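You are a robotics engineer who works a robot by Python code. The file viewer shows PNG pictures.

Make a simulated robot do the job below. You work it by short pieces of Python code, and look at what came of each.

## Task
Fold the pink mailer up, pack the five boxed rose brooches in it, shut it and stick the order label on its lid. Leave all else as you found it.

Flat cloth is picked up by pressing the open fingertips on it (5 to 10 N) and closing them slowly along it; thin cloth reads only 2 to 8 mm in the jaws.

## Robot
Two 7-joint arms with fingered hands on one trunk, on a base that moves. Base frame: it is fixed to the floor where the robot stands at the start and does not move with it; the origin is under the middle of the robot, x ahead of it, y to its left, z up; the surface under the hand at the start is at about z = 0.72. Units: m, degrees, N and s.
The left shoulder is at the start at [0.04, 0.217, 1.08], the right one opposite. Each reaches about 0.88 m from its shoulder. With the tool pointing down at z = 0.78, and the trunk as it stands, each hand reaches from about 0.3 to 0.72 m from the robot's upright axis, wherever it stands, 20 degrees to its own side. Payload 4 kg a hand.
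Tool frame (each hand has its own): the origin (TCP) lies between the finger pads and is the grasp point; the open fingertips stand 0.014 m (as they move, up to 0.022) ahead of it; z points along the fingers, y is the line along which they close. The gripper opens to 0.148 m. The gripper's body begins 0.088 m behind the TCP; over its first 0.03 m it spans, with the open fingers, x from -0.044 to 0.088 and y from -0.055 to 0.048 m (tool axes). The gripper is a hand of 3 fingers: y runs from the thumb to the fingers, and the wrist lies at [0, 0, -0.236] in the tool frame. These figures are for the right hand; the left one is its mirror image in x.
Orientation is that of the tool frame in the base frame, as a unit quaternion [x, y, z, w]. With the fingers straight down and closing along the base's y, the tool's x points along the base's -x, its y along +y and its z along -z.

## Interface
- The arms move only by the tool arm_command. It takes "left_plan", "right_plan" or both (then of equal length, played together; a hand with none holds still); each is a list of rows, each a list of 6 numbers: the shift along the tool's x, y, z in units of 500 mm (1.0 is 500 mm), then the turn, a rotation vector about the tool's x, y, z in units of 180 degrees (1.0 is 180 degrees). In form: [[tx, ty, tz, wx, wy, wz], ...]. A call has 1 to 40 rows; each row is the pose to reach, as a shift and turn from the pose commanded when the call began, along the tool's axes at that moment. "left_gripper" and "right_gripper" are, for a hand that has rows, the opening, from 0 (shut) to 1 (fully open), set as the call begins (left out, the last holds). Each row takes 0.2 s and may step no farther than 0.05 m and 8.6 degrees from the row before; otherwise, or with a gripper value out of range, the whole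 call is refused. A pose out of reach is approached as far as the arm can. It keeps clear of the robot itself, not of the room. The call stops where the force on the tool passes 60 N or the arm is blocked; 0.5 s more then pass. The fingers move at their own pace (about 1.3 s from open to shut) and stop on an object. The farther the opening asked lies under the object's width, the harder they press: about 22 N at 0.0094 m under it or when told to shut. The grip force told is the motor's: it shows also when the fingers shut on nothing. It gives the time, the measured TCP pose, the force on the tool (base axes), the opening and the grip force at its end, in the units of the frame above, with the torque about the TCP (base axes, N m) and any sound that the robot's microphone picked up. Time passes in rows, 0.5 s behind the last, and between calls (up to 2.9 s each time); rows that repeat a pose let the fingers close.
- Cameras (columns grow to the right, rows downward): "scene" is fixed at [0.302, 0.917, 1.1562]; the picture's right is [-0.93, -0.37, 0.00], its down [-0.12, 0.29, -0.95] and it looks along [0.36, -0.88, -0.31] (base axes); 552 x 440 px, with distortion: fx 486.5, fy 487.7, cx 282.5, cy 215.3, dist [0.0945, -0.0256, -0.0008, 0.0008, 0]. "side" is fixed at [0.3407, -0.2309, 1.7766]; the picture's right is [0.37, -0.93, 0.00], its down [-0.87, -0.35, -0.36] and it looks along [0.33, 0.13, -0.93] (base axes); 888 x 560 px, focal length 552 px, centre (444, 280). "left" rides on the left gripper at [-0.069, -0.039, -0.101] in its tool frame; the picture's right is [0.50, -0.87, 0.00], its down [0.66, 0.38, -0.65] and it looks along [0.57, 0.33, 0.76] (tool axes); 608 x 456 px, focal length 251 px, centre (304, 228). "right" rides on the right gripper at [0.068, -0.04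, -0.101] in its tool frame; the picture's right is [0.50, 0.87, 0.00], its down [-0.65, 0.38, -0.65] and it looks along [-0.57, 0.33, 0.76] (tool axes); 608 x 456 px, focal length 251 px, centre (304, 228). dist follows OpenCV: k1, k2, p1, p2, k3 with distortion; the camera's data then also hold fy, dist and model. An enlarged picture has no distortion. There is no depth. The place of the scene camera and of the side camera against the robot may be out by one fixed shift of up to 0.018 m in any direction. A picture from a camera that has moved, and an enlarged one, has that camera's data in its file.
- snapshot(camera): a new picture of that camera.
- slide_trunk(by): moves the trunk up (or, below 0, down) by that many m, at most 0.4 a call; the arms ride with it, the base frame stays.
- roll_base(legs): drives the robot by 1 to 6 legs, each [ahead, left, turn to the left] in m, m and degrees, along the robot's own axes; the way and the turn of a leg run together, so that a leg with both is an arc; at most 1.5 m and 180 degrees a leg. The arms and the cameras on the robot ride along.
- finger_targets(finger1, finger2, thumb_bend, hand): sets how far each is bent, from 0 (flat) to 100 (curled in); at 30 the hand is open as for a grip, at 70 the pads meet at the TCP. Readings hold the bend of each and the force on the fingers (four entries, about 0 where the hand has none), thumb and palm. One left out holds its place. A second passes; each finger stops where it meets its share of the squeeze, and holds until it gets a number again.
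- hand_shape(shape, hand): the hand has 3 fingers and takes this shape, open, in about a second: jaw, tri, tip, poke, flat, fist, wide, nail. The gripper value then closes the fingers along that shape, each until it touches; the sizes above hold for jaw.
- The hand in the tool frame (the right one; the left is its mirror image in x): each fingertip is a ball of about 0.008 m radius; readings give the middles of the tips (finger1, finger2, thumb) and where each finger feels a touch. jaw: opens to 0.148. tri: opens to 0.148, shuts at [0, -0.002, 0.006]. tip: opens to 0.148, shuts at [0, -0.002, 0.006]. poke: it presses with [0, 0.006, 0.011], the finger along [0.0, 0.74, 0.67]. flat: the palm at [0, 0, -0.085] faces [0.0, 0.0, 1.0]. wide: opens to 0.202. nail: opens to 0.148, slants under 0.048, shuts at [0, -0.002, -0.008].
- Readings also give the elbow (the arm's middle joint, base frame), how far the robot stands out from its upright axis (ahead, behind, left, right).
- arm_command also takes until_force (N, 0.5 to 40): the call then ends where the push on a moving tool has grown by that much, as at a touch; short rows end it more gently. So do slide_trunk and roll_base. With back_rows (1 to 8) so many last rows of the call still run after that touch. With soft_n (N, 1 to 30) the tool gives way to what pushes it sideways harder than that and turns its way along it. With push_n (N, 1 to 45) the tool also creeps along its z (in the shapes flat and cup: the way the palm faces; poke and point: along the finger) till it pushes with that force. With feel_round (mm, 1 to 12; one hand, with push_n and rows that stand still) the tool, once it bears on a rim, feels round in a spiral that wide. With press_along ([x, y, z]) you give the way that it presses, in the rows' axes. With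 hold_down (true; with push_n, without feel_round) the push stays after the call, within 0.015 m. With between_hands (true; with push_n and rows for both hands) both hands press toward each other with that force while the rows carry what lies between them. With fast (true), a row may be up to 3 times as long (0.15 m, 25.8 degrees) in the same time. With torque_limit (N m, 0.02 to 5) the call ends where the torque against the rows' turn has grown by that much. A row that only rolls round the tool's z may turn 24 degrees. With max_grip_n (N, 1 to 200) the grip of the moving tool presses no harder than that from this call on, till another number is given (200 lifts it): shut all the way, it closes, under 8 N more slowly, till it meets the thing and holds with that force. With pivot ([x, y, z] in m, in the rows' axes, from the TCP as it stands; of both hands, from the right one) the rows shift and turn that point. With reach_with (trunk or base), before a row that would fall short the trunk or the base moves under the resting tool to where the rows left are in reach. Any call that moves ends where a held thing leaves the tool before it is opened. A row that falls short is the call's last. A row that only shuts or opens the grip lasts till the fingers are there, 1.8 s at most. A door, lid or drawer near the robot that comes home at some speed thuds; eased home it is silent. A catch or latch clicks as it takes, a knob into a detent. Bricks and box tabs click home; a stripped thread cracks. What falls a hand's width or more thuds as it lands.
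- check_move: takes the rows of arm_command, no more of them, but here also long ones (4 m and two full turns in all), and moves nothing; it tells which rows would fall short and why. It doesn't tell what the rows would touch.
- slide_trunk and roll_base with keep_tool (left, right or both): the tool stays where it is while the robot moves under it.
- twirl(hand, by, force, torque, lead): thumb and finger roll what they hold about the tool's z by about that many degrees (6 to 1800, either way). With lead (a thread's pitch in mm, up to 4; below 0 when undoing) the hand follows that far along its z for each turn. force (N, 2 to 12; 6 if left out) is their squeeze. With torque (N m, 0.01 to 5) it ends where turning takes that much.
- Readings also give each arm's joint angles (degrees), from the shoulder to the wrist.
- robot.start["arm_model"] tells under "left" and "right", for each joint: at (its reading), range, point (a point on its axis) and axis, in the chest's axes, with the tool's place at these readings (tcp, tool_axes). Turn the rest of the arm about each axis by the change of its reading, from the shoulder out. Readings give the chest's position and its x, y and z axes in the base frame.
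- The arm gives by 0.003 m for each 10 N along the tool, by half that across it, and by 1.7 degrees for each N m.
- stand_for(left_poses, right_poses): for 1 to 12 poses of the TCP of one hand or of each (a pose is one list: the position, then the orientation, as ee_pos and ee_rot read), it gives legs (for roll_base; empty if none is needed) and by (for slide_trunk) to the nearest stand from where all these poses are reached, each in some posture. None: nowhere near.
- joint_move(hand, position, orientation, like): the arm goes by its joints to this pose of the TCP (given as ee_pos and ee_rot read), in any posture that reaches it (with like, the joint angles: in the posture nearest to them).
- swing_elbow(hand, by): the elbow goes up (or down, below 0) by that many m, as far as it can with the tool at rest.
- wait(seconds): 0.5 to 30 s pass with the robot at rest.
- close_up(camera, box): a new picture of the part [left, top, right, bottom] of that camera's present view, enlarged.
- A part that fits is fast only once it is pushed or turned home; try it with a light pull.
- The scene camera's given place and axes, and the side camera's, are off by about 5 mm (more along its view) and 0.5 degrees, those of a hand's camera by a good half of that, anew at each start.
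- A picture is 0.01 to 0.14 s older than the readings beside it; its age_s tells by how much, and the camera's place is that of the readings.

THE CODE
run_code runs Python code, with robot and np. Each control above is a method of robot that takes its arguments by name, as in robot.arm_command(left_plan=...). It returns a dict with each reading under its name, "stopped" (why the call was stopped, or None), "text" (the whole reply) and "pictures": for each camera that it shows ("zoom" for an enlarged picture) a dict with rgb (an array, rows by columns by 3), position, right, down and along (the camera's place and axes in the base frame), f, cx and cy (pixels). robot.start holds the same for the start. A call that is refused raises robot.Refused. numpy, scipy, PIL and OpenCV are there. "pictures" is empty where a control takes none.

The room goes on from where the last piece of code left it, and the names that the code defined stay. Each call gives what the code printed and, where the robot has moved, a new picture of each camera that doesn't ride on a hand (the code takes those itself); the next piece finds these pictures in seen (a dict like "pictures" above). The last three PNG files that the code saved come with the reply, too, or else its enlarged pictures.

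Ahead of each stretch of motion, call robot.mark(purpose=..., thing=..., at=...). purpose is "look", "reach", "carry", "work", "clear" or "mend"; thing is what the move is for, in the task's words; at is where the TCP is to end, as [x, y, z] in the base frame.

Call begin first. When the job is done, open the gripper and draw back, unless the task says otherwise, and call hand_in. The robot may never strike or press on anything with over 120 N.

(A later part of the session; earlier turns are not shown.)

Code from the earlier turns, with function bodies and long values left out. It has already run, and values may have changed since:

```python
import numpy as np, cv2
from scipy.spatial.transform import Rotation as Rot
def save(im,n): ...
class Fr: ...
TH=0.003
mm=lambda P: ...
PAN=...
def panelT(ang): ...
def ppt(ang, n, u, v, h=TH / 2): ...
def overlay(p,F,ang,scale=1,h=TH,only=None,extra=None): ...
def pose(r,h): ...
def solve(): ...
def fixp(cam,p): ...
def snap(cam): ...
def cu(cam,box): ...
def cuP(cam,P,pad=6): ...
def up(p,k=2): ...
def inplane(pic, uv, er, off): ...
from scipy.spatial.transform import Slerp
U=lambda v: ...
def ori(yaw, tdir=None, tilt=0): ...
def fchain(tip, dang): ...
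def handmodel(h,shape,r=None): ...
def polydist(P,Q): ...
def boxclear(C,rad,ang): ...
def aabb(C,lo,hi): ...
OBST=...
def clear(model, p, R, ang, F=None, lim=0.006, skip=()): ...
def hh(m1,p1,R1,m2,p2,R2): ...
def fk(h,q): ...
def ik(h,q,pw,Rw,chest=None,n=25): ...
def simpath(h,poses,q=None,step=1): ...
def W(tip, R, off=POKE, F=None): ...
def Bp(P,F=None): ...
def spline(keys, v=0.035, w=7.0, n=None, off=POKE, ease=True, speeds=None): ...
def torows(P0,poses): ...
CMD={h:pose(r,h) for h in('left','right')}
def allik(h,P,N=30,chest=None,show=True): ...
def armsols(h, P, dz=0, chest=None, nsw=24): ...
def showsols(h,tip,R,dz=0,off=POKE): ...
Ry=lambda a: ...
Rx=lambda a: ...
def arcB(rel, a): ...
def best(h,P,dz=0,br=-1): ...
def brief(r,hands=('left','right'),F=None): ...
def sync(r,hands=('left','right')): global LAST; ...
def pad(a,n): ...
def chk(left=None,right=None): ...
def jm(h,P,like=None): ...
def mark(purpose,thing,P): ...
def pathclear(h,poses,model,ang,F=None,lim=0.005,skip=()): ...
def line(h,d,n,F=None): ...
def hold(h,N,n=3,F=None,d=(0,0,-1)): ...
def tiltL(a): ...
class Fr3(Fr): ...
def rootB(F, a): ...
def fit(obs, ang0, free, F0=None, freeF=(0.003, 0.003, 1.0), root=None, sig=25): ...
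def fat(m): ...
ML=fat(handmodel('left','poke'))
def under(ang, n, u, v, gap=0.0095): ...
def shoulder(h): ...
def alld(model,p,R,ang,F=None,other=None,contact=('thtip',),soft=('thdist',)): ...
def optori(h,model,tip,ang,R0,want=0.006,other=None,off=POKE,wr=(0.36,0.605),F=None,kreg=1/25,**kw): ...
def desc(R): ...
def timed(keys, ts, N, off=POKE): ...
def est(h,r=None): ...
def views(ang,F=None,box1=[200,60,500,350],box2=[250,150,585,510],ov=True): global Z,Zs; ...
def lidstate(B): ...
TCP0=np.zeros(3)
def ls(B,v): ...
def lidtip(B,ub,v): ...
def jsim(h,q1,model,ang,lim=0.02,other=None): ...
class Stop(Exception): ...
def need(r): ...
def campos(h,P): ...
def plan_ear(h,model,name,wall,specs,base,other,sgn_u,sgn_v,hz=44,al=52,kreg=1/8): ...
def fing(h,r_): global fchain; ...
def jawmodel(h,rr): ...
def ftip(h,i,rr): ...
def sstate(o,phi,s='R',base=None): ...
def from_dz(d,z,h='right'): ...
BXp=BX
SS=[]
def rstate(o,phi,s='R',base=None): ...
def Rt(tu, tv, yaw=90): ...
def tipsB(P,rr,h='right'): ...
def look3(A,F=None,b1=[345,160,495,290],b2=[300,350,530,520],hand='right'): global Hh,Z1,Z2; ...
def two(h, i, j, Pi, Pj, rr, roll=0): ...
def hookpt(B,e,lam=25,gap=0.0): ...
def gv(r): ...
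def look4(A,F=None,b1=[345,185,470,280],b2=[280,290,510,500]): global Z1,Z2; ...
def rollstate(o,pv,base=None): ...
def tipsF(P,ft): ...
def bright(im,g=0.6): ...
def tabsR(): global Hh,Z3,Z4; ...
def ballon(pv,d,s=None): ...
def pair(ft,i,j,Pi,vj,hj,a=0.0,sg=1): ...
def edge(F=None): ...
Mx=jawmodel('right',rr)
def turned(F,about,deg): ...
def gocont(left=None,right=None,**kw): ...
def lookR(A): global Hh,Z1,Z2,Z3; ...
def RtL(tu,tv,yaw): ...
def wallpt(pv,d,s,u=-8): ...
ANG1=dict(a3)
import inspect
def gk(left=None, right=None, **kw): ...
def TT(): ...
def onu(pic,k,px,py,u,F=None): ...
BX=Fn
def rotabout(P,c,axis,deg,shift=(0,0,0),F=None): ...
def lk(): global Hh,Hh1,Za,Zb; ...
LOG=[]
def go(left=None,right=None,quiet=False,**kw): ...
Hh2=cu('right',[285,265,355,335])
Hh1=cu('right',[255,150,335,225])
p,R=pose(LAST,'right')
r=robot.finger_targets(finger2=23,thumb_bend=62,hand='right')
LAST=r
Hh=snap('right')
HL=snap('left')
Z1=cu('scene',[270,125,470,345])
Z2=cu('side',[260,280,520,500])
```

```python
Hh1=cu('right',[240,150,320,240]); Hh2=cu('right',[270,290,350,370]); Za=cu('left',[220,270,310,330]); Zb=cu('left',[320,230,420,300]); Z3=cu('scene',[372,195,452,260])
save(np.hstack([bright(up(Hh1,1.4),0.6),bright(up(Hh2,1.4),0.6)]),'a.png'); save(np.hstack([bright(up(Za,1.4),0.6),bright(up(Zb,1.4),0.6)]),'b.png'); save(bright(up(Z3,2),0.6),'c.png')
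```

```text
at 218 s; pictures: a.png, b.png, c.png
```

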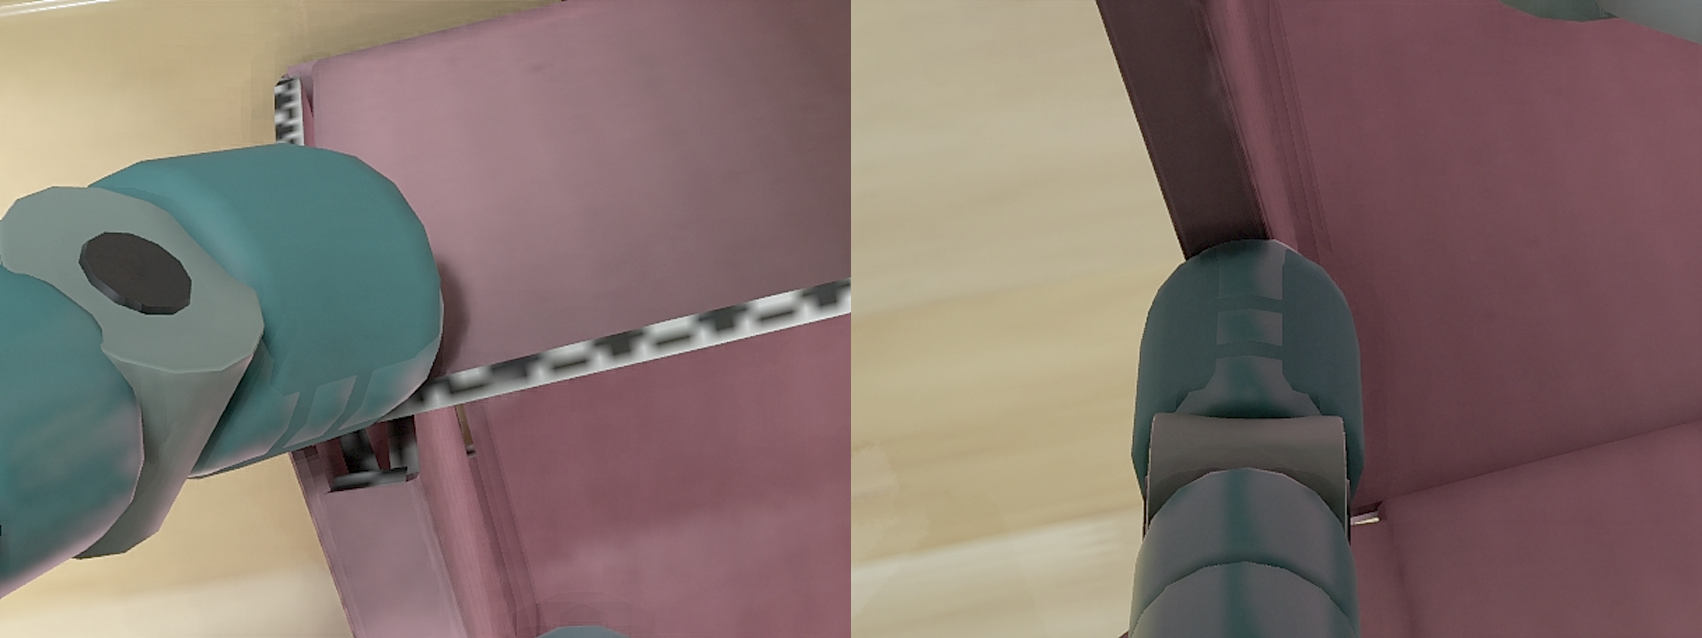

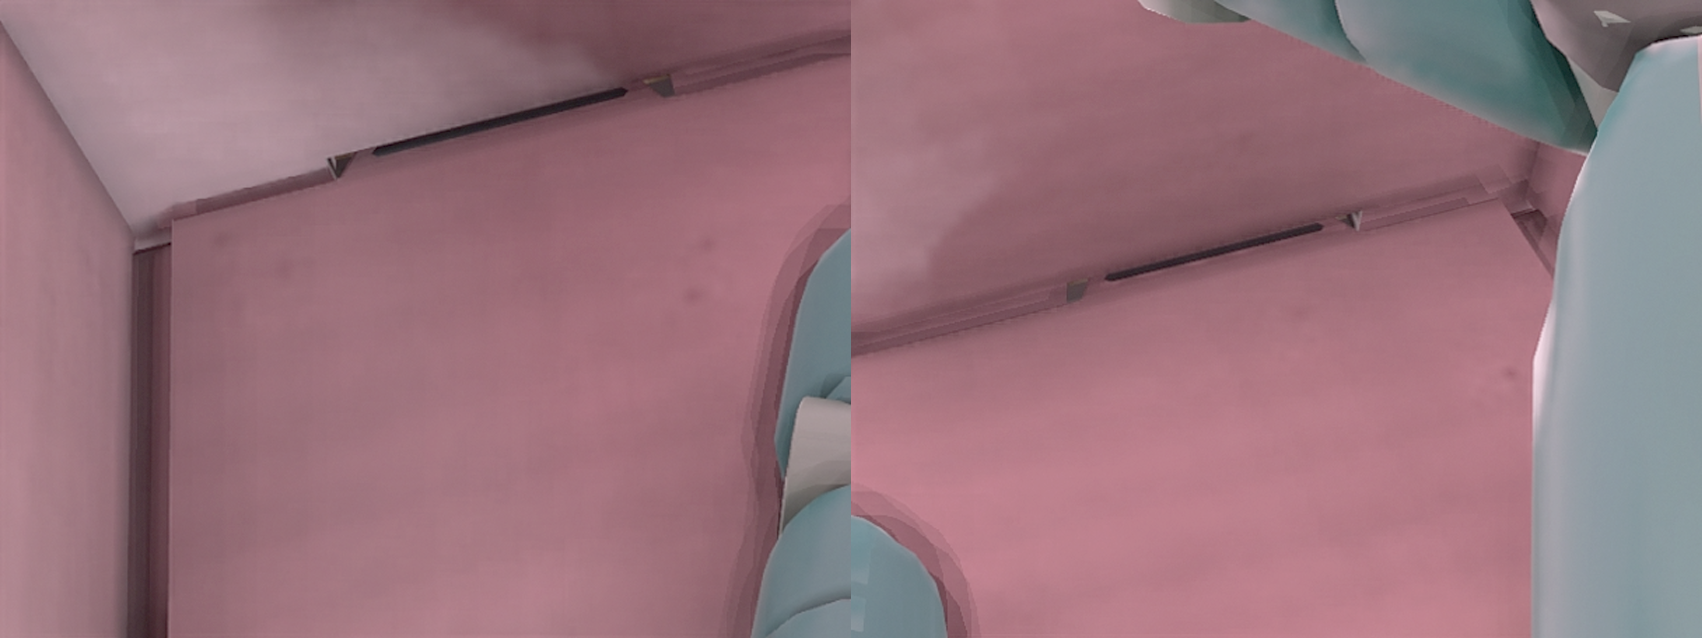

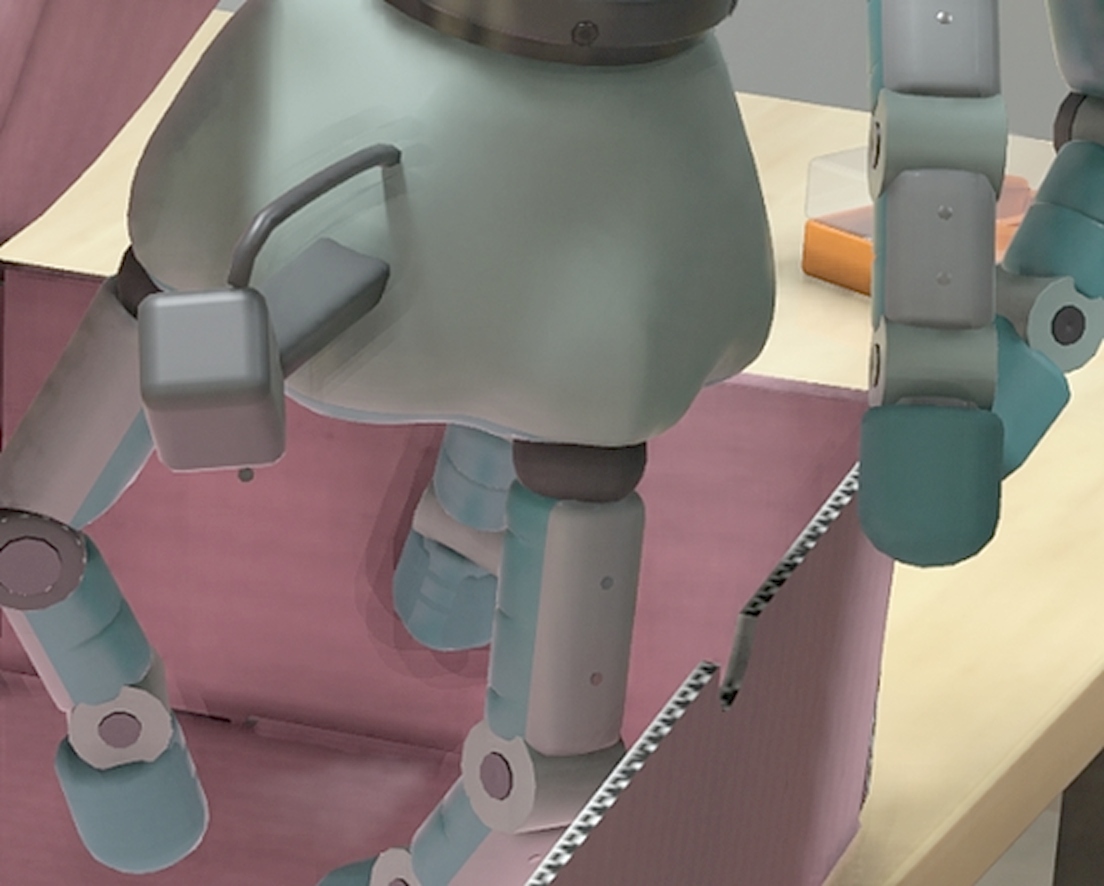

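```python
A=dict(ANG1); A.update(oR=90,sR=82,iR=98,F=85)
obs=[(Z1,2.4,'iL',70.5,273.8,3,309,927),(Z1,2.4,'iL',-70.5,273.8,3,681,1027),(Z1,2.4,'oL',77.6,195,3,386,834),(Z1,2.4,'oL',-77.6,195,3,775,927),(Z2,1.6,'iL',70.5,273.8,3,303,82),
 (Z2,1.6,'base',55,113.5,3,561,262),(Z2,1.6,'base',25,113.5,3,525,318),
 (Z2,1.6,'fR',268.7,-174,0,1097,535),(Z2,1.6,'fR',292,-108.7,1.5,962,431),(Z2,1.6,'fL',268.7,174,1.5,361,84),(Z2,1.6,'fL',292,108.7,1.5,469,152),(Z2,1.6,'B',150,-117,0,1015,419),
 (Z1,2.4,'fL',292,108.7,1.5,566,269),(Z1,2.4,'B',150,117,1.5,461,586),(Z1,2.4,'fL',268.7,174,1.5,481,367),(Z1,2.4,'eFL',-132.7,188.3,1.5,796,780),(Z1,2.4,'F',-150.6,10.5,1.5,924,577),(Z1,2.4,'eFL',-83,188.3,1.5,784,903),
 (Z2,1.6,'eBL',132.7,188.3,1.5,413,172),(Z1,2.4,'eBL',83,188.3,1.5,478,815)]
F,a,G=fit(obs,A,['B','lid','fR','F','eFL','eBL'],freeF=(0.03,0.03,8))
BX=F; ANG1.update(a); print(edge(), BX.o,BX.a); TT()
save(overlay(Z1,BX,ANG1,2.4),'a.png')
for nm in ('SS','RO'):
    v=globals()[nm]; print(nm,type(v),len(v))
    for x in v: print(x if not isinstance(x,tuple) else [np.round(y,3).tolist() if isinstance(y,np.ndarray) else type(y) for y in x])
```

```text
shift [ 9.5 -8.1  0. ] turn 4.3 {'B': 84.9, 'lid': 20.3, 'fR': 11.5, 'F': 88.2, 'eFR': 90.0, 'eBR': 90.0, 'eFL': -1.2, 'eBL': 26.5, 'oR': 90.0, 'sR': 82.0, 'iR': 98.0} res mm [-0.2, -1.4, 0.6, -0.6, 0.3, -1.7, 0.2, -0.4, 0.9, -0.3, -0.8, 0.7, 0.0, -0.6, 0.4, 0.3, -1.6, -1.0, -0.3, -0.3, 2.4, 1.1, -0.4, -0.2, -0.1, 0.6, 0.0, 1.9, 0.1, -0.4, 0.1, 0.5, 0.0, -1.4, -0.4, 0.8, -0.7, -0.2, 0.1, -0.1]
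[-87, -76, -65, -53] [ 0.46427991 -0.08157448  0.71928545] -7.766820107854147
left [[-22.8, -8.1, 19.4], [-5.8, -104.1, 36.1], [12.0, -11.9, 27.6]] [63.0, 28.0, 63.0]
right [[-99.8, -23.3, 93.2], [30.4, -116.5, 84.4], [-84.7, -116.2, 76.9]] [30.0, 13.0, 63.0]
SS <class 'list'> 7
[<class 'int'>, <class 'int'>, [-62.0, -259.0, -9.5], [[-0.64, 0.394, 0.66], [0.386, 0.907, -0.167], [-0.664, 0.148, -0.733]], <class 'tuple'>]
[<class 'int'>, <class 'int'>, [-61.0, -257.541, 31.5], [[-0.676, 0.265, 0.687], [0.386, 0.922, 0.024], [-0.628, 0.282, -0.726]], <class 'tuple'>]
[<class 'int'>, <class 'int'>, [-58.0, -242.76, 70.402], [[-0.748, 0.123, 0.652], [0.398, 0.869, 0.293], [-0.531, 0.479, -0.699]], <class 'tuple'>]
[<class 'int'>, <class 'int'>, [-54.0, -216.047, 105.774], [[-0.832, 0.069, 0.551], [0.41, 0.745, 0.527], [-0.374, 0.664, -0.648]], <class 'tuple'>]
[<class 'int'>, <class 'int'>, [-50.0, -183.585, 128.209], [[-0.934, 0.104, 0.343], [0.315, 0.693, 0.648], [-0.17, 0.713, -0.68]], <class 'tuple'>]
[<class 'int'>, <class 'int'>, [-47.0, -151.147, 140.822], [[-0.99, 0.074, 0.116], [0.133, 0.733, 0.667], [-0.036, 0.676, -0.736]], <class 'tuple'>]
[<class 'int'>, <class 'int'>, [-45.0, -114.447, 144.324], [[-1.0, -0.0, 0.0], [-0.0, 0.783, 0.622], [-0.0, 0.622, -0.783]], <class 'tuple'>]
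RO <class 'list'> 6
[<class 'int'>, <class 'int'>, [-3.0, -94.243, 139.567], <class 'tuple'>]
[<class 'int'>, <class 'int'>, [-3.0, -76.584, 128.062], <class 'tuple'>]
[<class 'int'>, <class 'int'>, [-3.0, -66.366, 111.317], <class 'tuple'>]
[<class 'int'>, <class 'int'>, [-3.0, -61.687, 91.821], <class 'tuple'>]
[<class 'int'>, <class 'int'>, [-3.0, -60.947, 70.782], <class 'tuple'>]
[<class 'int'>, <class 'int'>, [-3.0, -62.405, 56.988], <class 'tuple'>]
at 218 s; pictures: a.png
```

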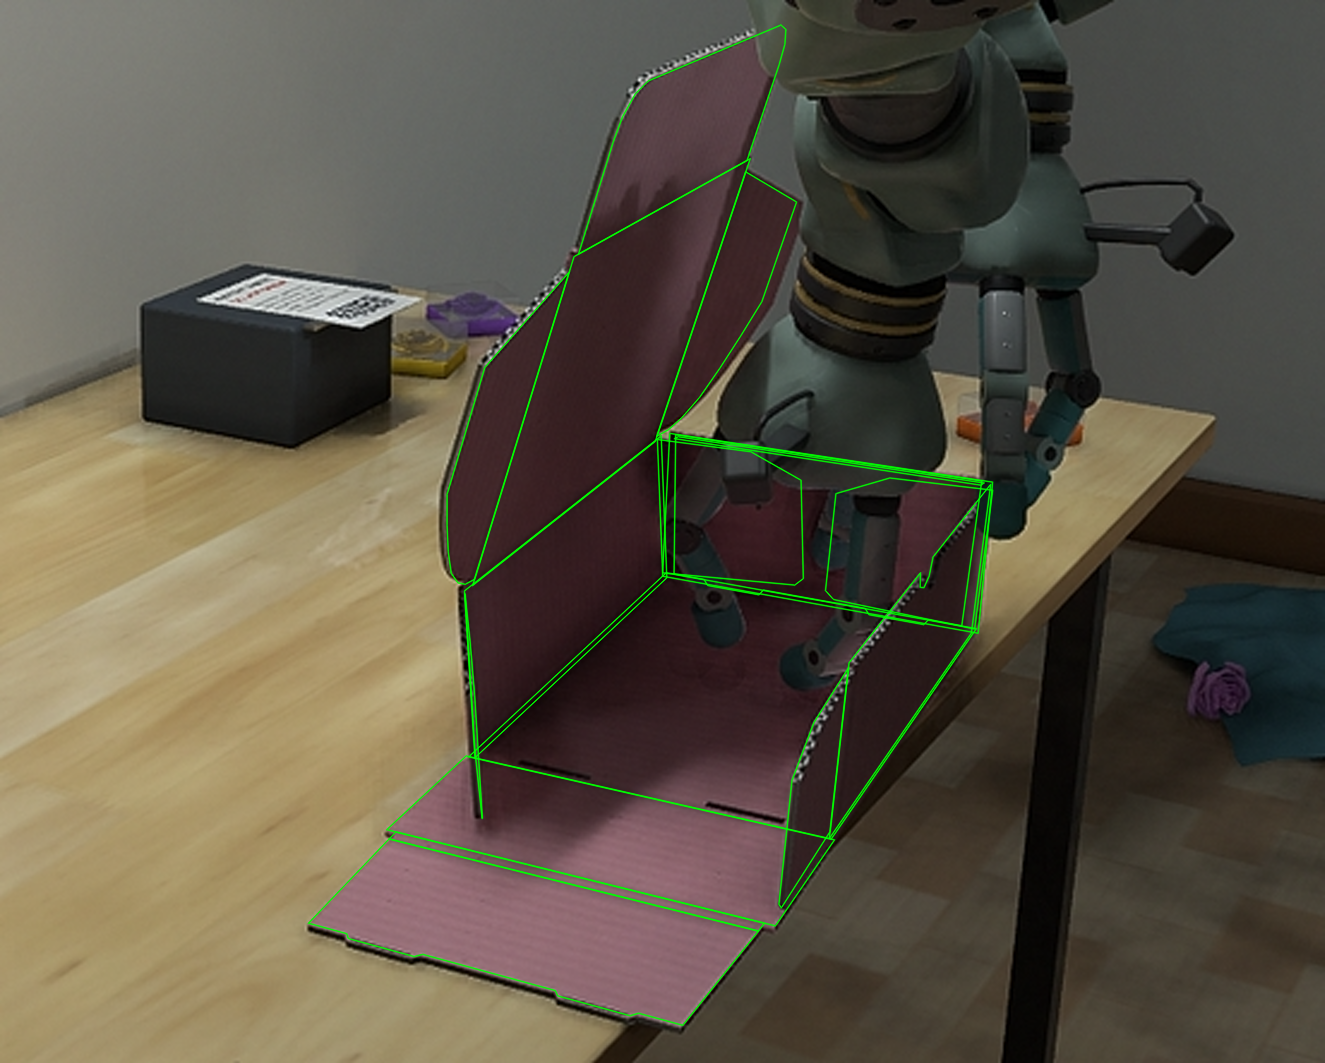

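```python
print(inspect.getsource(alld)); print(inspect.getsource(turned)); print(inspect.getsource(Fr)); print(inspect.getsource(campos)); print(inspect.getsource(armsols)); print(OBST)
Mv=np.diag([1,-1,1.]); Mx=np.diag([-1,1,1.])
def mir(R): return Mv@R@Mx
BXp=Fr(*BX.w(np.array([-0.012,0.002,0]))[:2],BX.a,BX.o[2]); print(edge(BXp))
rL=0.045; ML=jawmodel('left',rL); f1L,f2L,thL=[ftip('left',i,rL) for i in range(3)]
rrE=[0.060,0.060,0.082]; ME=jawmodel('right',rrE); f1E,f2E,thE=[ftip('right',i,rrE[i]) for i in range(3)]
for yawadd in (0,-15,-25):
    RH=Rot.from_rotvec([0,0,np.radians(yawadd)]).as_matrix()@mir(np.array(SS[0][3]))
    Ppin=W((-10,258,11),RH,f2L,BXp); Phook=W((-60,259,-10),RH,f1L,BXp)
    Re=Rt(6,15,100); Pe=W((-97,170,57),Re,f1E,BXp)
    print(yawadd,desc(RH),[ (1000*BXp.l(Ppin[0]+Ppin[1]@f)).round().tolist() for f in (f1L,f2L,thL)],clear(ML,*Bp(Ppin,BXp),ANG1,BXp,0.012),clear(ML,*Bp(Phook,BXp),ANG1,BXp,0.008),best('left',Ppin),best('left',Phook))
    print('   ',hh(ML,*Ppin,ME,*Pe))
print([ (1000*BXp.l(Pe[0]+Pe[1]@f)).round().tolist() for f in (f1E,f2E,thE)],best('right',Pe),clear(ME,*Bp(Pe,BXp),ANG1,BXp,0.012))
```

```text
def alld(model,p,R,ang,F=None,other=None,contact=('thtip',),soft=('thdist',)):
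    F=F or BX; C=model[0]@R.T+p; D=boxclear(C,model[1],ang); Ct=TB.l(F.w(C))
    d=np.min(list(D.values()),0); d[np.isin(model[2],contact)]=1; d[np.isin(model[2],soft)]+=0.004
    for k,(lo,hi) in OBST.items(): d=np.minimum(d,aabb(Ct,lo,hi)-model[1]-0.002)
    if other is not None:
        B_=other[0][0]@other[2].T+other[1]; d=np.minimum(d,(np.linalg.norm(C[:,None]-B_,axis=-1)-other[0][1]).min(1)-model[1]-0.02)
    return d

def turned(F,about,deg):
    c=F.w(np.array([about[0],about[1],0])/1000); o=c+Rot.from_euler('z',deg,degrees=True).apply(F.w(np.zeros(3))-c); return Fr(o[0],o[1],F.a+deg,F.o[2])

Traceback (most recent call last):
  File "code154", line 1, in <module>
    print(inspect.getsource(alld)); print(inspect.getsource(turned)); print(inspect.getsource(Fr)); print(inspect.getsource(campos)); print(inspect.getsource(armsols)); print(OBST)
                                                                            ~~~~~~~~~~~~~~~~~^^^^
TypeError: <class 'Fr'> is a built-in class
at 218 s; pictures: none, as the robot has not moved
```

```python
print(OBST)
Mv=np.diag([1,-1,1.]); Mx=np.diag([-1,1,1.])
def mir(R): return Mv@R@Mx
BXp=Fr(*BX.w(np.array([-0.012,0.002,0]))[:2],BX.a,BX.o[2]); print(edge(BXp))
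rL=0.045; ML=jawmodel('left',rL); f1L,f2L,thL=[ftip('left',i,rL) for i in range(3)]
rrE=[0.060,0.060,0.082]; ME=jawmodel('right',rrE); f1E,f2E,thE=[ftip('right',i,rrE[i]) for i in range(3)]
for yawadd in (0,-15,-25):
    RH=Rot.from_rotvec([0,0,np.radians(yawadd)]).as_matrix()@mir(np.array(SS[0][3]))
    Ppin=W((-10,258,11),RH,f2L,BXp); Phook=W((-60,259,-10),RH,f1L,BXp)
    Re=Rt(6,15,100); Pe=W((-97,170,57),Re,f1E,BXp)
    print(yawadd,desc(RH),[ (1000*BXp.l(Ppin[0]+Ppin[1]@f)).round().tolist() for f in (f1L,f2L,thL)],clear(ML,*Bp(Ppin,BXp),ANG1,BXp,0.012),clear(ML,*Bp(Phook,BXp),ANG1,BXp,0.008),best('left',Ppin),best('left',Phook))
    print('   ',hh(ML,*Ppin,ME,*Pe))
print([ (1000*BXp.l(Pe[0]+Pe[1]@f)).round().tolist() for f in (f1E,f2E,thE)],best('right',Pe),clear(ME,*Bp(Pe,BXp),ANG1,BXp,0.012))
```

```text
{'table': ([-0.1145, -0.548, -0.03], [0.5, 0.75, 0]), 'wall': ([0.5, -2, -1], [0.6, 2, 2]), 'disp': ([0.29, -0.305, 0], [0.44, -0.175, 0.075]), 'board': ([0.19, 0.235, 0], [0.45, 0.7, 0.33])}
[-75, -64, -53, -41]
0 [-63, 14, 43] [[-60.0, 228.0, -41.0], [-10.0, 258.0, 11.0], [-62.0, 304.0, -25.0]] {'iL:f2dist': 3.1, 'iL:f2tip': -1.5, 'table:f2dist': 6.1, 'table:f1dist': 11.7, 'table:f1tip': 9.8, 'table:f2tip': 1.5} {'iL:f1dist': -8.6, 'iL:f1tip': 0.5, 'iL:f1mid': -4.6} ([51, 36, -112, 109, 23, -91, 64], 35) ([53, 42, -112, 114, 24, -90, 61], 30)
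    (20, 'palm', 'f1tip')
-15 [-78, -1, 43] [[-66.0, 242.0, -41.0], [-10.0, 258.0, 11.0], [-48.0, 316.0, -25.0]] {'iL:f2dist': 3.1, 'iL:f2tip': -1.5, 'table:f2dist': 6.1, 'table:f2tip': 1.5, 'table:thtip': 2.4, 'table:thdist': 6.1} {'iL:f1dist': -7.9, 'iL:f1tip': 0.5, 'iL:f1mid': -3.0, 'table:thdist': 5.1, 'table:thtip': 0.0} ([51, 43, -113, 109, 10, -71, 47], 34) ([54, 47, -112, 113, 13, -70, 43], 31)
    (45, 'palm', 'f1tip')
-25 [-88, -11, 43] [[-68.0, 252.0, -41.0], [-10.0, 258.0, 11.0], [-37.0, 322.0, -25.0]] {'iL:f2dist': 3.1, 'iL:f2tip': -1.5, 'table:thdist': -4.2, 'table:f2tip': 1.5, 'table:f2dist': 6.1, 'table:thtip': -7.7, 'table:thmid': 7.4} {'iL:f1dist': -7.6, 'iL:f1tip': 0.5, 'iL:f1mid': -2.5, 'table:thdist': -0.1, 'table:thtip': -3.6} ([52, 47, -113, 107, 3, -56, 35], 34) ([55, 50, -111, 111, 8, -56, 31], 33)
    (60, 'f2prox', 'f2tip')
[[-97.0, 170.0, 57.0], [5.0, 186.0, 72.0], [-25.0, 71.0, 38.0]] ([67, 10, -101, 95, 78, -75, 21], 33) {'eFL:f1dist': 7.5, 'eFL:f1tip': 6.9}
at 218 s; pictures: none, as the robot has not moved
```

```python
def pdist(model,P,ang,n,F):
    p,R=Bp(P,F); C=model[0]@R.T+p; T=panelT(ang); Q=(C-T[n][1])@T[n][0]
    d=np.hypot(polydist(mm(PAN[n][3]),Q[:,:2]),np.maximum(np.abs(Q[:,2]-TH/2)-TH/2,0))-model[1]; i=d.argmin(); return d[i],model[2][i],Q[i]
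def earsim(poses,model,ang,F,start):
    a=dict(ang); mx={k:2*a[k] for k in('eFL','eBL')}; out=[]; prev=start
    for P in poses:
        info={}
        for t in np.linspace(0,1,9)[1:]:
            Q=(prev[0]*(1-t)+P[0]*t,Slerp([0,1],Rot.from_matrix([prev[1],P[1]]))(t).as_matrix())
            for k in('eFL','eBL'):
                for it in range(200):
                    d,nm,q=pdist(model,Q,a,k,F)
                    if d>=0: break
                    a[k]+=0.5 if q[2]<TH/2 else -0.5
                mx[k]=max(mx[k],a[k])
                while a[k]>mx[k]/2+0.5 and pdist(model,Q,{**a,k:a[k]-0.5},k,F)[0]>=0: a[k]-=0.5
                d,nm,q=pdist(model,Q,a,k,F); info[k]=(round(a[k]),round(d*1000,1),str(nm),round(abs(q[1])*1000-117),round(abs(q[0])*1000-76))
        out.append(dict(a)); prev=P
        c={k:v for k,v in clear(model,*Bp(P,F),a,F,0.008).items() if not k.startswith(('eFL','eBL'))}
        print([(1000*F.l(P[0]+P[1]@f)).round().astype(int).tolist() for f in (f1E,f2E,thE)],info,c)
    return out
def earkeys(F):
    return [W(t,Rt(tu,tv,y),f1E,F) for t,tu,tv,y in [((-100,168,100),2,15,106),((-99,168,56),2,15,106),((-70,168,52),2,15,106),((-40,163,51),2,15,105),((-40,152,51),2,16,94),((-48,134,50),3,17,90),((-52,121,44),3,17,90)]]
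A0=dict(ANG1); A0['F']=84.5
KE=earkeys(BXp); pe=spline(KE,v=0.02,off=f1E)
o=earsim(pe,ME,A0,BXp,KE[0])
```

```text
[[-100, 168, 90], [0, 195, 101], [-19, 77, 69]] {'eFL': (-1, np.float64(15.8), 'f1tip', 51, 91), 'eBL': (26, np.float64(55.5), 'f2tip', 108, 93)} {}
[[-100, 168, 72], [0, 195, 83], [-19, 77, 51]] {'eFL': (-1, np.float64(5.5), 'f1tip', 51, 73), 'eBL': (26, np.float64(45.9), 'f2tip', 107, 75)} {}
[[-99, 168, 57], [1, 195, 68], [-18, 77, 36]] {'eFL': (-1, np.float64(5.4), 'f1tip', 51, 58), 'eBL': (26, np.float64(41.2), 'f2tip', 106, 60)} {}
[[-88, 168, 53], [12, 195, 64], [-7, 78, 32]] {'eFL': (6, np.float64(0.3), 'f1dist', 46, 68), 'eBL': (26, np.float64(30.2), 'f2tip', 101, 57)} {'tuck:wrist': 1.3}
[[-65, 168, 52], [35, 195, 63], [16, 77, 30]] {'eFL': (32, np.float64(0.2), 'f1dist', 48, 65), 'eBL': (26, np.float64(10.7), 'f2tip', 91, 57)} {'tuck:wrist': -21.3}
[[-43, 165, 51], [57, 191, 62], [37, 73, 29]] {'eFL': (52, np.float64(0.3), 'f1dist', 57, 62), 'eBL': (26, np.float64(1.7), 'f2tip', 77, 58)} {'lid:wrist': 0.9, 'lid:palm': 0.9, 'lid:neck': 1.6, 'tuck:wrist': -43.4, 'tuck:neck': 0.1, 'fL:f2prox': 4.1, 'fL:wrist': 7.9, 'fL:palm': -1.0, 'fL:neck': 4.3}
[[-40, 159, 51], [62, 178, 60], [33, 63, 27]] {'eFL': (58, np.float64(0.1), 'f1mid', 55, 66), 'eBL': (28, np.float64(0.2), 'f2dist', 62, 62)} {'lid:wrist': -1.9, 'lid:palm': -0.7, 'lid:neck': -0.6, 'tuck:wrist': -46.0, 'tuck:neck': -1.6, 'fL:f2prox': -3.4, 'fL:neck': 4.8, 'fL:palm': -3.1, 'fL:f2mid': 6.9}
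[[-40, 152, 51], [64, 160, 57], [21, 49, 23]] {'eFL': (65, np.float64(0.3), 'f1mid', 50, 66), 'eBL': (41, np.float64(0.2), 'f2dist', 42, 69)} {'lid:wrist': -1.2, 'lid:palm': 0.0, 'lid:neck': 2.4, 'tuck:wrist': -43.1, 'tuck:neck': 1.9, 'fL:f2prox': -7.4, 'fL:palm': 2.1, 'fL:f2mid': -2.8}
[[-46, 139, 50], [58, 140, 56], [9, 32, 21]] {'eFL': (80, np.float64(0.1), 'f1mid', 37, 66), 'eBL': (73, np.float64(0.1), 'f2mid', 29, 73)} {'lid:wrist': 6.2, 'tuck:wrist': -32.4, 'fL:f2prox': -1.4, 'fL:f2mid': 3.1}
[[-50, 127, 47], [53, 126, 53], [2, 19, 17]] {'eFL': (104, np.float64(0.1), 'f1mid', 27, 72), 'eBL': (103, np.float64(0.1), 'f2mid', 28, 70)} {'base:thtip': 4.9, 'lid:f2prox': 5.3, 'tuck:wrist': -25.8, 'fL:f2prox': 4.0, 'table:thtip': 7.9}
[[-52, 121, 44], [52, 120, 49], [1, 13, 14]] {'eFL': (118, np.float64(0.0), 'f1mid', 25, 69), 'eBL': (115, np.float64(0.1), 'f2mid', 29, 74)} {'base:thdist': 6.7, 'base:thtip': 1.4, 'lid:f2prox': 6.5, 'tuck:wrist': -23.4, 'fL:f2prox': 6.5, 'table:thtip': 4.4}
at 218 s; pictures: none, as the robot has not moved
```

```python
CMD['left']=est('left'); p0,R0=Bp(CMD['left']); print(p0*1000,desc(R0))
A0=dict(ANG1)
def lidpt(l,d,v,A=None):   # ball centre against the lid's inner face, d mm from its hinge
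    a=dict(A or A0); a['lid']=l; return ppt(a,'lid',(150+d)/1000,v/1000,TH+0.0085)*1000
Rl=RtL(24,-4,-150)
for l in (20,10,0,-10,-22): print(l,lidpt(l,62,45).round())
K=[CMD['left'],W(p0*1000+[5,12,30],RtL(14,-6,-156),TCP0),W((40,35,112),RtL(20,-5,-153),thL),W(lidpt(20,62,45)-[4,0,0],Rl,thL),W(lidpt(0,62,48),Rl,thL),W(lidpt(-22,62,50),Rl,thL),W(lidpt(5,62,70)+[-6,0,4],RtL(24,-4,-145),thL)]
pl=spline(K,speeds=[0.025,0.04,0.03,0.015,0.012,0.02],off=thL)
MRn=jawmodel('right',[0.082,0.105,0.021]); PRn=pose(LAST,'right')
def lidsim(poses,model,ang,start):
    a=dict(ang); prev=start
    for P in poses:
        for it in range(200):
            ds=[pdist(model,P,a,k,BX) for k in('lid','tuck','fL')]; j=int(np.argmin([d[0] for d in ds]))
            if ds[j][0]>=0: break
            a['lid']-=0.5
        print((1000*BX.l(P[0]+P[1]@thL)).round(),round(a['lid']),j,round(ds[j][0]*1000,1),ds[j][1],{k:v for k,v in clear(model,*Bp(P),a,BX,0.008).items() if not k.startswith('lid:th')},hh(model,*P,MRn,*PRn))
lidsim(pl,ML,A0,K[0]); print(chk(left=pl))
```

```text
[ -8.62783172 -19.47011297  29.71454581] [-157, -28, 14]
20 [ 57.  45. 132.]
10 [ 68.  45. 136.]
0 [ 78.  45. 138.]
-10 [ 89.  45. 137.]
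-22 [102.  45. 135.]
[35.  0. 36.] 20 1 22.6 wrist {'base:f1tip': 6.3, 'F:f1prox': -0.4, 'F:f1mid': 4.9} (15, 'palm', 'f1mid')
[37.  7. 52.] 20 0 19.3 thprox {'F:f1prox': 1.8, 'F:f1mid': 7.2} (20, 'palm', 'f1prox')
[39. 20. 82.] 20 0 12.8 thprox {} (31, 'palm', 'f1prox')
[ 41.  36. 115.] 20 0 6.0 thprox {} (36, 'f2prox', 'palm')
[ 56.  45. 133.] 15 0 0.5 thprox {} (44, 'f2prox', 'palm')
[ 69.  47. 137.] 7 0 0.0 thtip {} (53, 'f2prox', 'palm')
[ 82.  48. 137.] -5 0 0.2 thtip {} (61, 'wrist', 'wrist')
[ 96.  50. 136.] -18 0 0.2 thtip {} (63, 'wrist', 'wrist')
[102.  50. 135.] -23 0 0.4 thtip {} (64, 'wrist', 'wrist')
[ 93.  56. 136.] -23 0 9.6 thtip {} (68, 'wrist', 'wrist')
[ 77.  65. 139.] -23 0 25.0 thtip {} (73, 'f2prox', 'palm')
[ 67.  70. 141.] -23 0 34.3 thtip {} (70, 'f2prox', 'palm')
every row is in reach
left fingertips at the last pose, as now bent (base frame): [[0.488, -0.033, 0.838], [0.508, -0.127, 0.861], [0.521, -0.034, 0.852]]
at 218 s; pictures: scene, side
```

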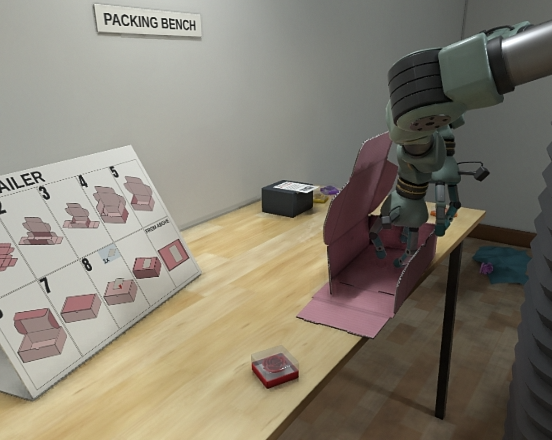

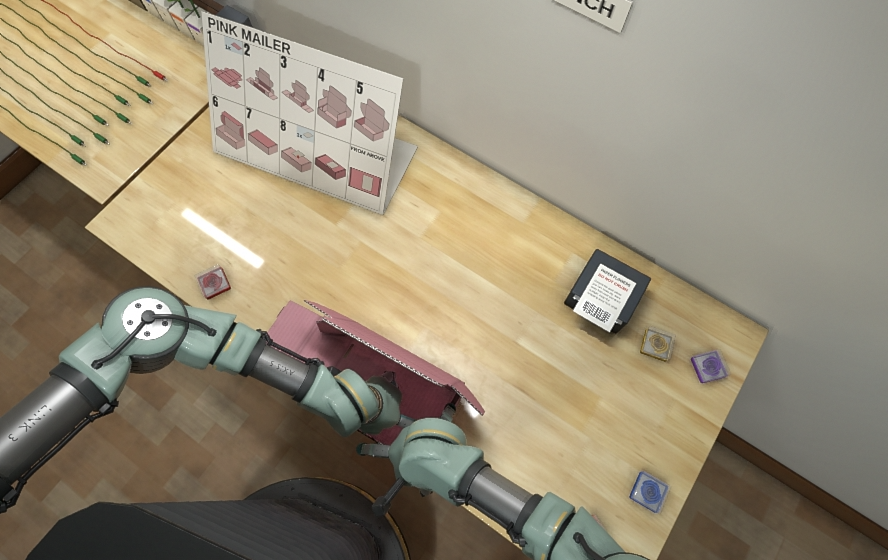

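```python
CMD['right']=pose(LAST,'right')
mark('work','pink mailer',CMD['right'])
r=hold('right',9,n=7); TT()
Z1=cu('scene',[270,125,470,345]); Z2=cu('side',[260,280,520,500]); Za=cu('left',[220,230,420,330])
save(overlay(Z1,BX,ANG1,2.4),'a.png'); save(overlay(Z2,BX,ANG1,1.6),'b.png'); save(bright(up(Za,2),0.6),'c.png')
```

```text
t 220.1 stopped: stopped in row 7 (right hand): the held thing left the tool; the commanded pose is now the measured one chest z 1.2276
  left thumb [ 13.8 -12.9  26.1] tcp [ -6.9 -20.5  28.2] F [-0.4  1.   0.3] ff [0.1, 0.8, 0.1, 0.0, 0.0, 0.1] q [73, -1, -115, 83, 79, -67, -48] w 0.021 err 2.5 0.1
  right thumb [ -81.8 -113.8   84.4] tcp [-68.8 -99.8  91.1] F [-0.6  1.4  2.7] ff [0.1, 3.3, 0.0, 0.0, 1.3, 0.1] q [78, 45, -112, 117, 92, -69, 52] w 0.0787 err 0.0 0.0
  > right joints allow a turn about the tool's z of: [60.0, -220.0]
  > stopped in row 7 (right hand): the held thing left the tool; the commanded pose is now the measured one
  + left_mean force [0.02, 0.56, 0.08]
  + left_touch [None, [0.0917, 0.0206, 0.0067], None]
  + right_mean force [-3.74, 0.11, 16.91]
  + right_touch [None, [-0.087, 0.0478, 0.002], [-0.0048, -0.0196, 0.0135]]
left [[-21.0, -9.2, 17.9], [5.0, -105.2, 37.4], [13.8, -12.9, 26.1]] [63.0, 29.0, 63.0]
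right [[-98.5, -23.4, 100.1], [28.0, -118.1, 84.5], [-81.8, -113.8, 84.4]] [30.0, 16.0, 63.0]
at 220 s; pictures: scene, side, a.png, b.png, c.png
```

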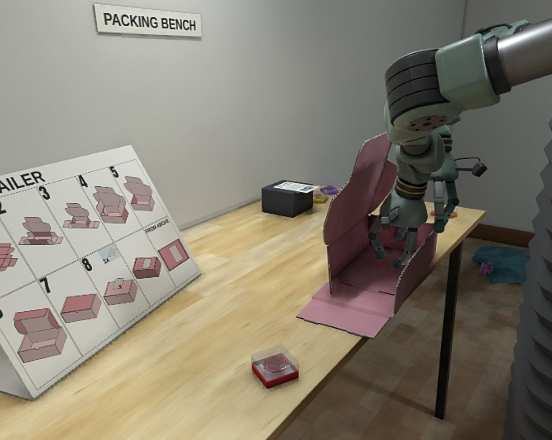

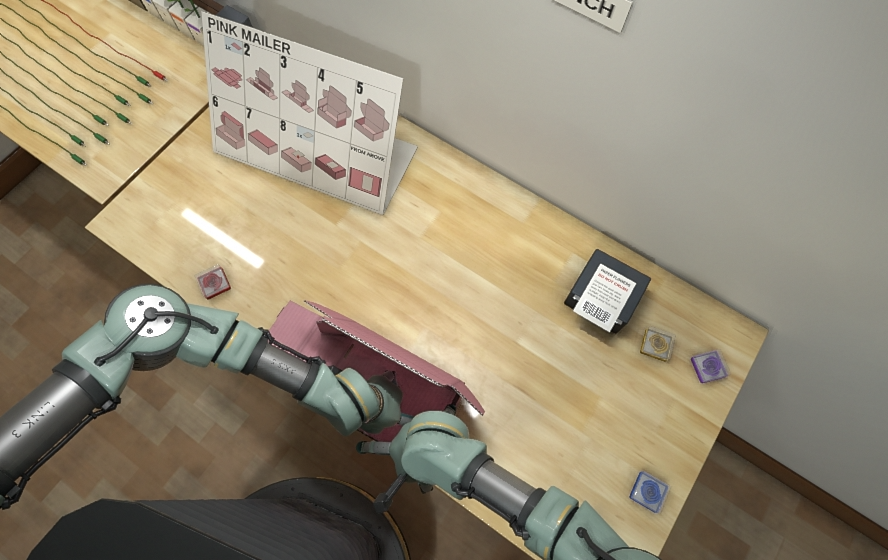

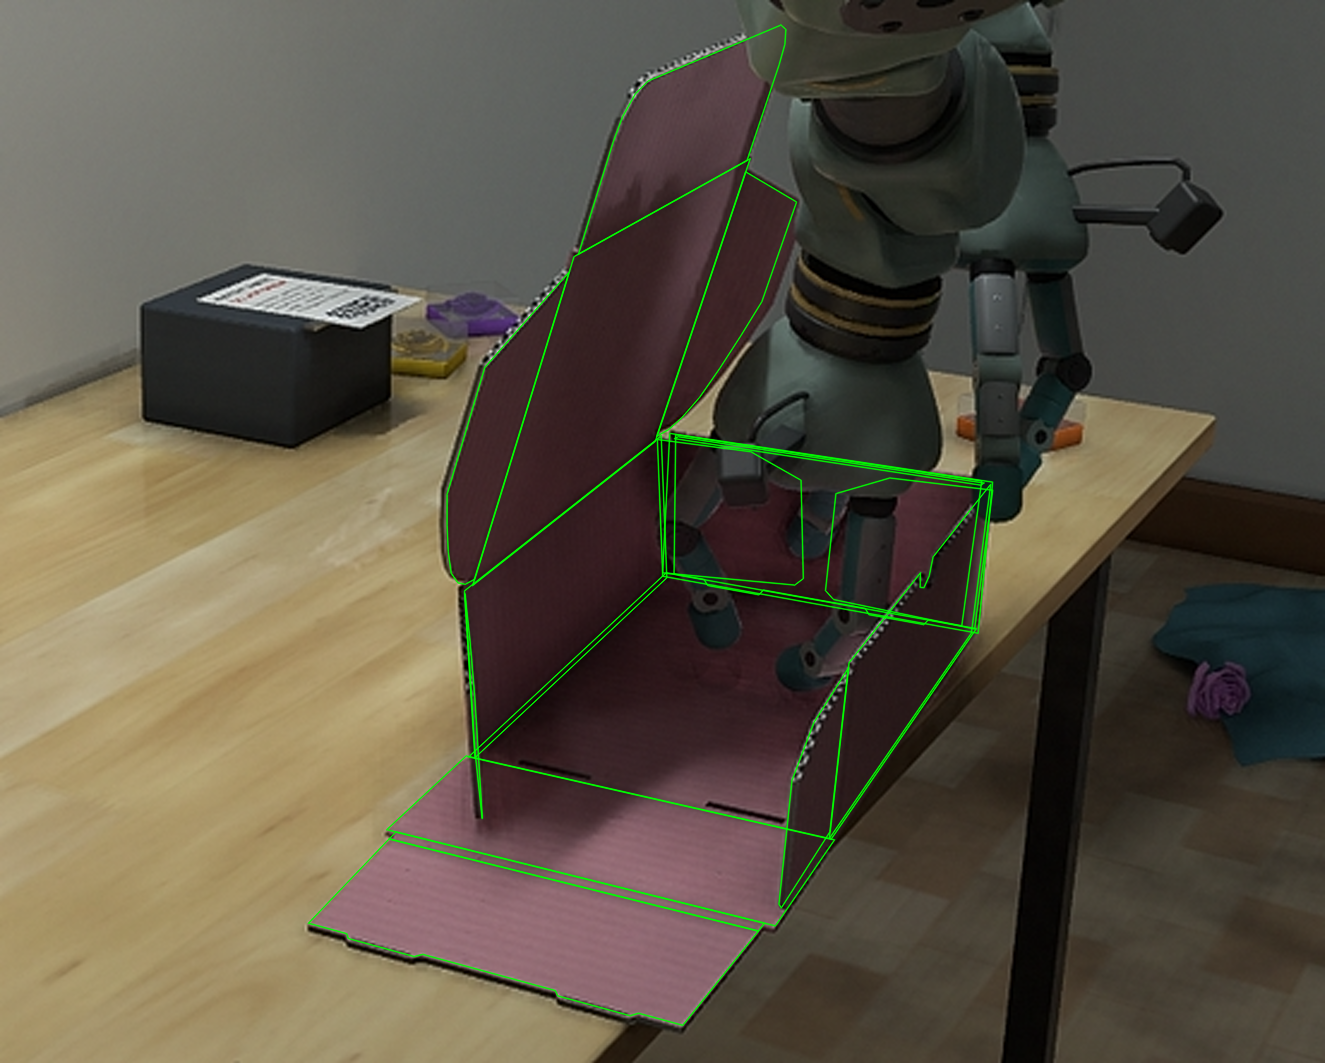

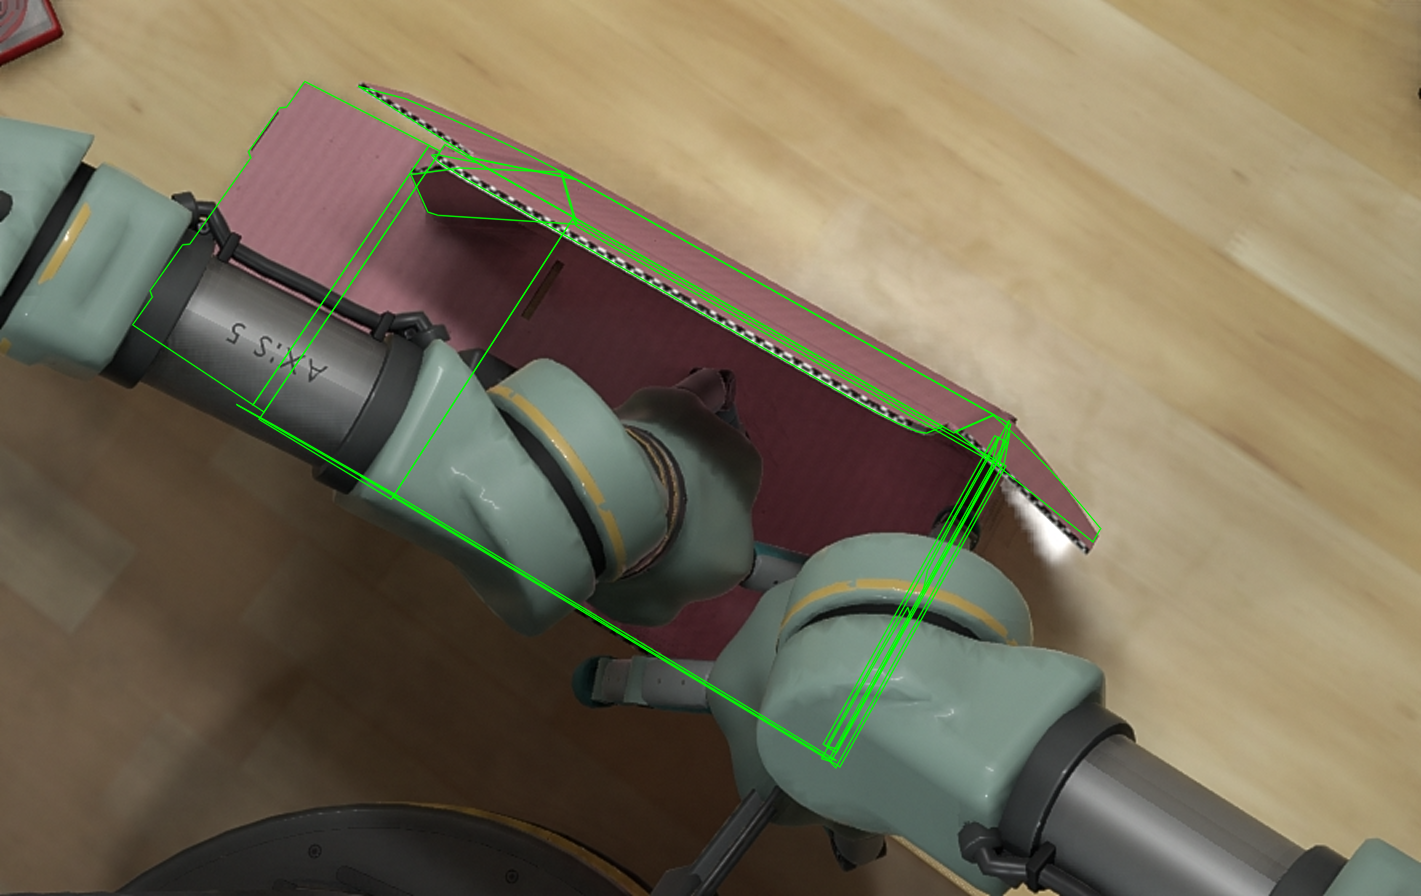

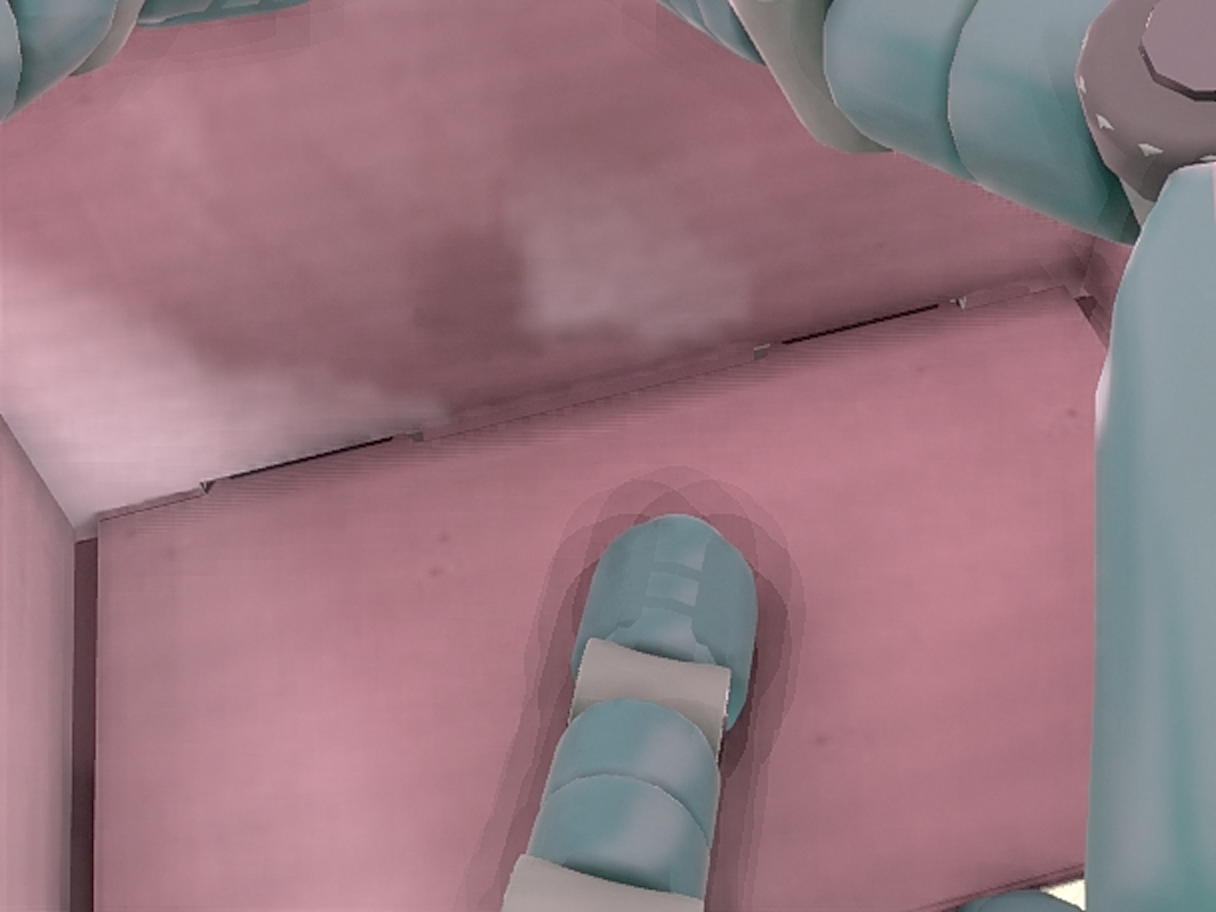

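```python
CMD['left']=est('left'); CMD['right']=pose(LAST,'right'); p0,R0=Bp(CMD['left'])
Rl=RtL(28,-4,-150); dl=92
K=[CMD['left'],W(p0*1000+[6,12,32],RtL(14,-6,-156),TCP0),W((38,22,118),RtL(22,-5,-153),thL),W(lidpt(20,dl,22)-[5,0,4],Rl,thL),W(lidpt(0,dl,20),Rl,thL),W(lidpt(-24,dl,20),Rl,thL),W(lidpt(8,dl,50)+[-6,0,0],RtL(28,-4,-142),thL)]
pl=spline(K,speeds=[0.025,0.04,0.03,0.018,0.014,0.025],off=thL)
MRn=jawmodel('right',[0.082,0.10,0.021]); PRn=pose(LAST,'right')
lidsim(pl,ML,A0,K[0]); print(chk(left=pl))
```

```text
[37. -0. 35.] 20 1 20.3 wrist {'base:f1tip': 4.6, 'F:f1prox': 2.1, 'F:f1mid': 7.4, 'table:f1tip': 7.6} (15, 'palm', 'f1mid')
[40.  6. 51.] 20 0 16.2 thprox {'F:f1prox': 5.2} (20, 'palm', 'f1mid')
[40. 15. 83.] 20 0 12.2 thprox {} (23, 'palm', 'f1prox')
[ 38.  22. 121.] 20 0 8.7 thprox {} (22, 'f2prox', 'palm')
[ 42.  22. 153.] 20 0 0.4 thprox {'tuck:thprox': 4.9} (11, 'f2prox', 'palm')
[ 53.  22. 162.] 16 0 0.1 thprox {'tuck:thmid': 7.6, 'tuck:thprox': 1.0} (18, 'f2prox', 'palm')
[ 72.  20. 167.] 5 0 0.1 thtip {} (34, 'f2prox', 'palm')
[ 89.  20. 167.] -6 0 0.3 thtip {} (35, 'wrist', 'wrist')
[106.  20. 164.] -17 0 0.5 thtip {} (34, 'wrist', 'wrist')
[118.  20. 161.] -24 0 0.6 thtip {} (35, 'wrist', 'wrist')
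[116.  22. 160.] -24 0 2.3 thtip {} (35, 'wrist', 'wrist')
[ 97.  33. 162.] -24 0 19.2 thtip {} (43, 'wrist', 'wrist')
[ 75.  44. 165.] -24 0 40.0 thtip {} (55, 'f2prox', 'palm')
[ 62.  50. 166.] -24 0 51.7 thtip {} (50, 'f2prox', 'palm')
every row is in reach
left fingertips at the last pose, as now bent (base frame): [[0.481, -0.053, 0.862], [0.512, -0.144, 0.896], [0.513, -0.052, 0.878]]
at 220 s; pictures: scene, side
```

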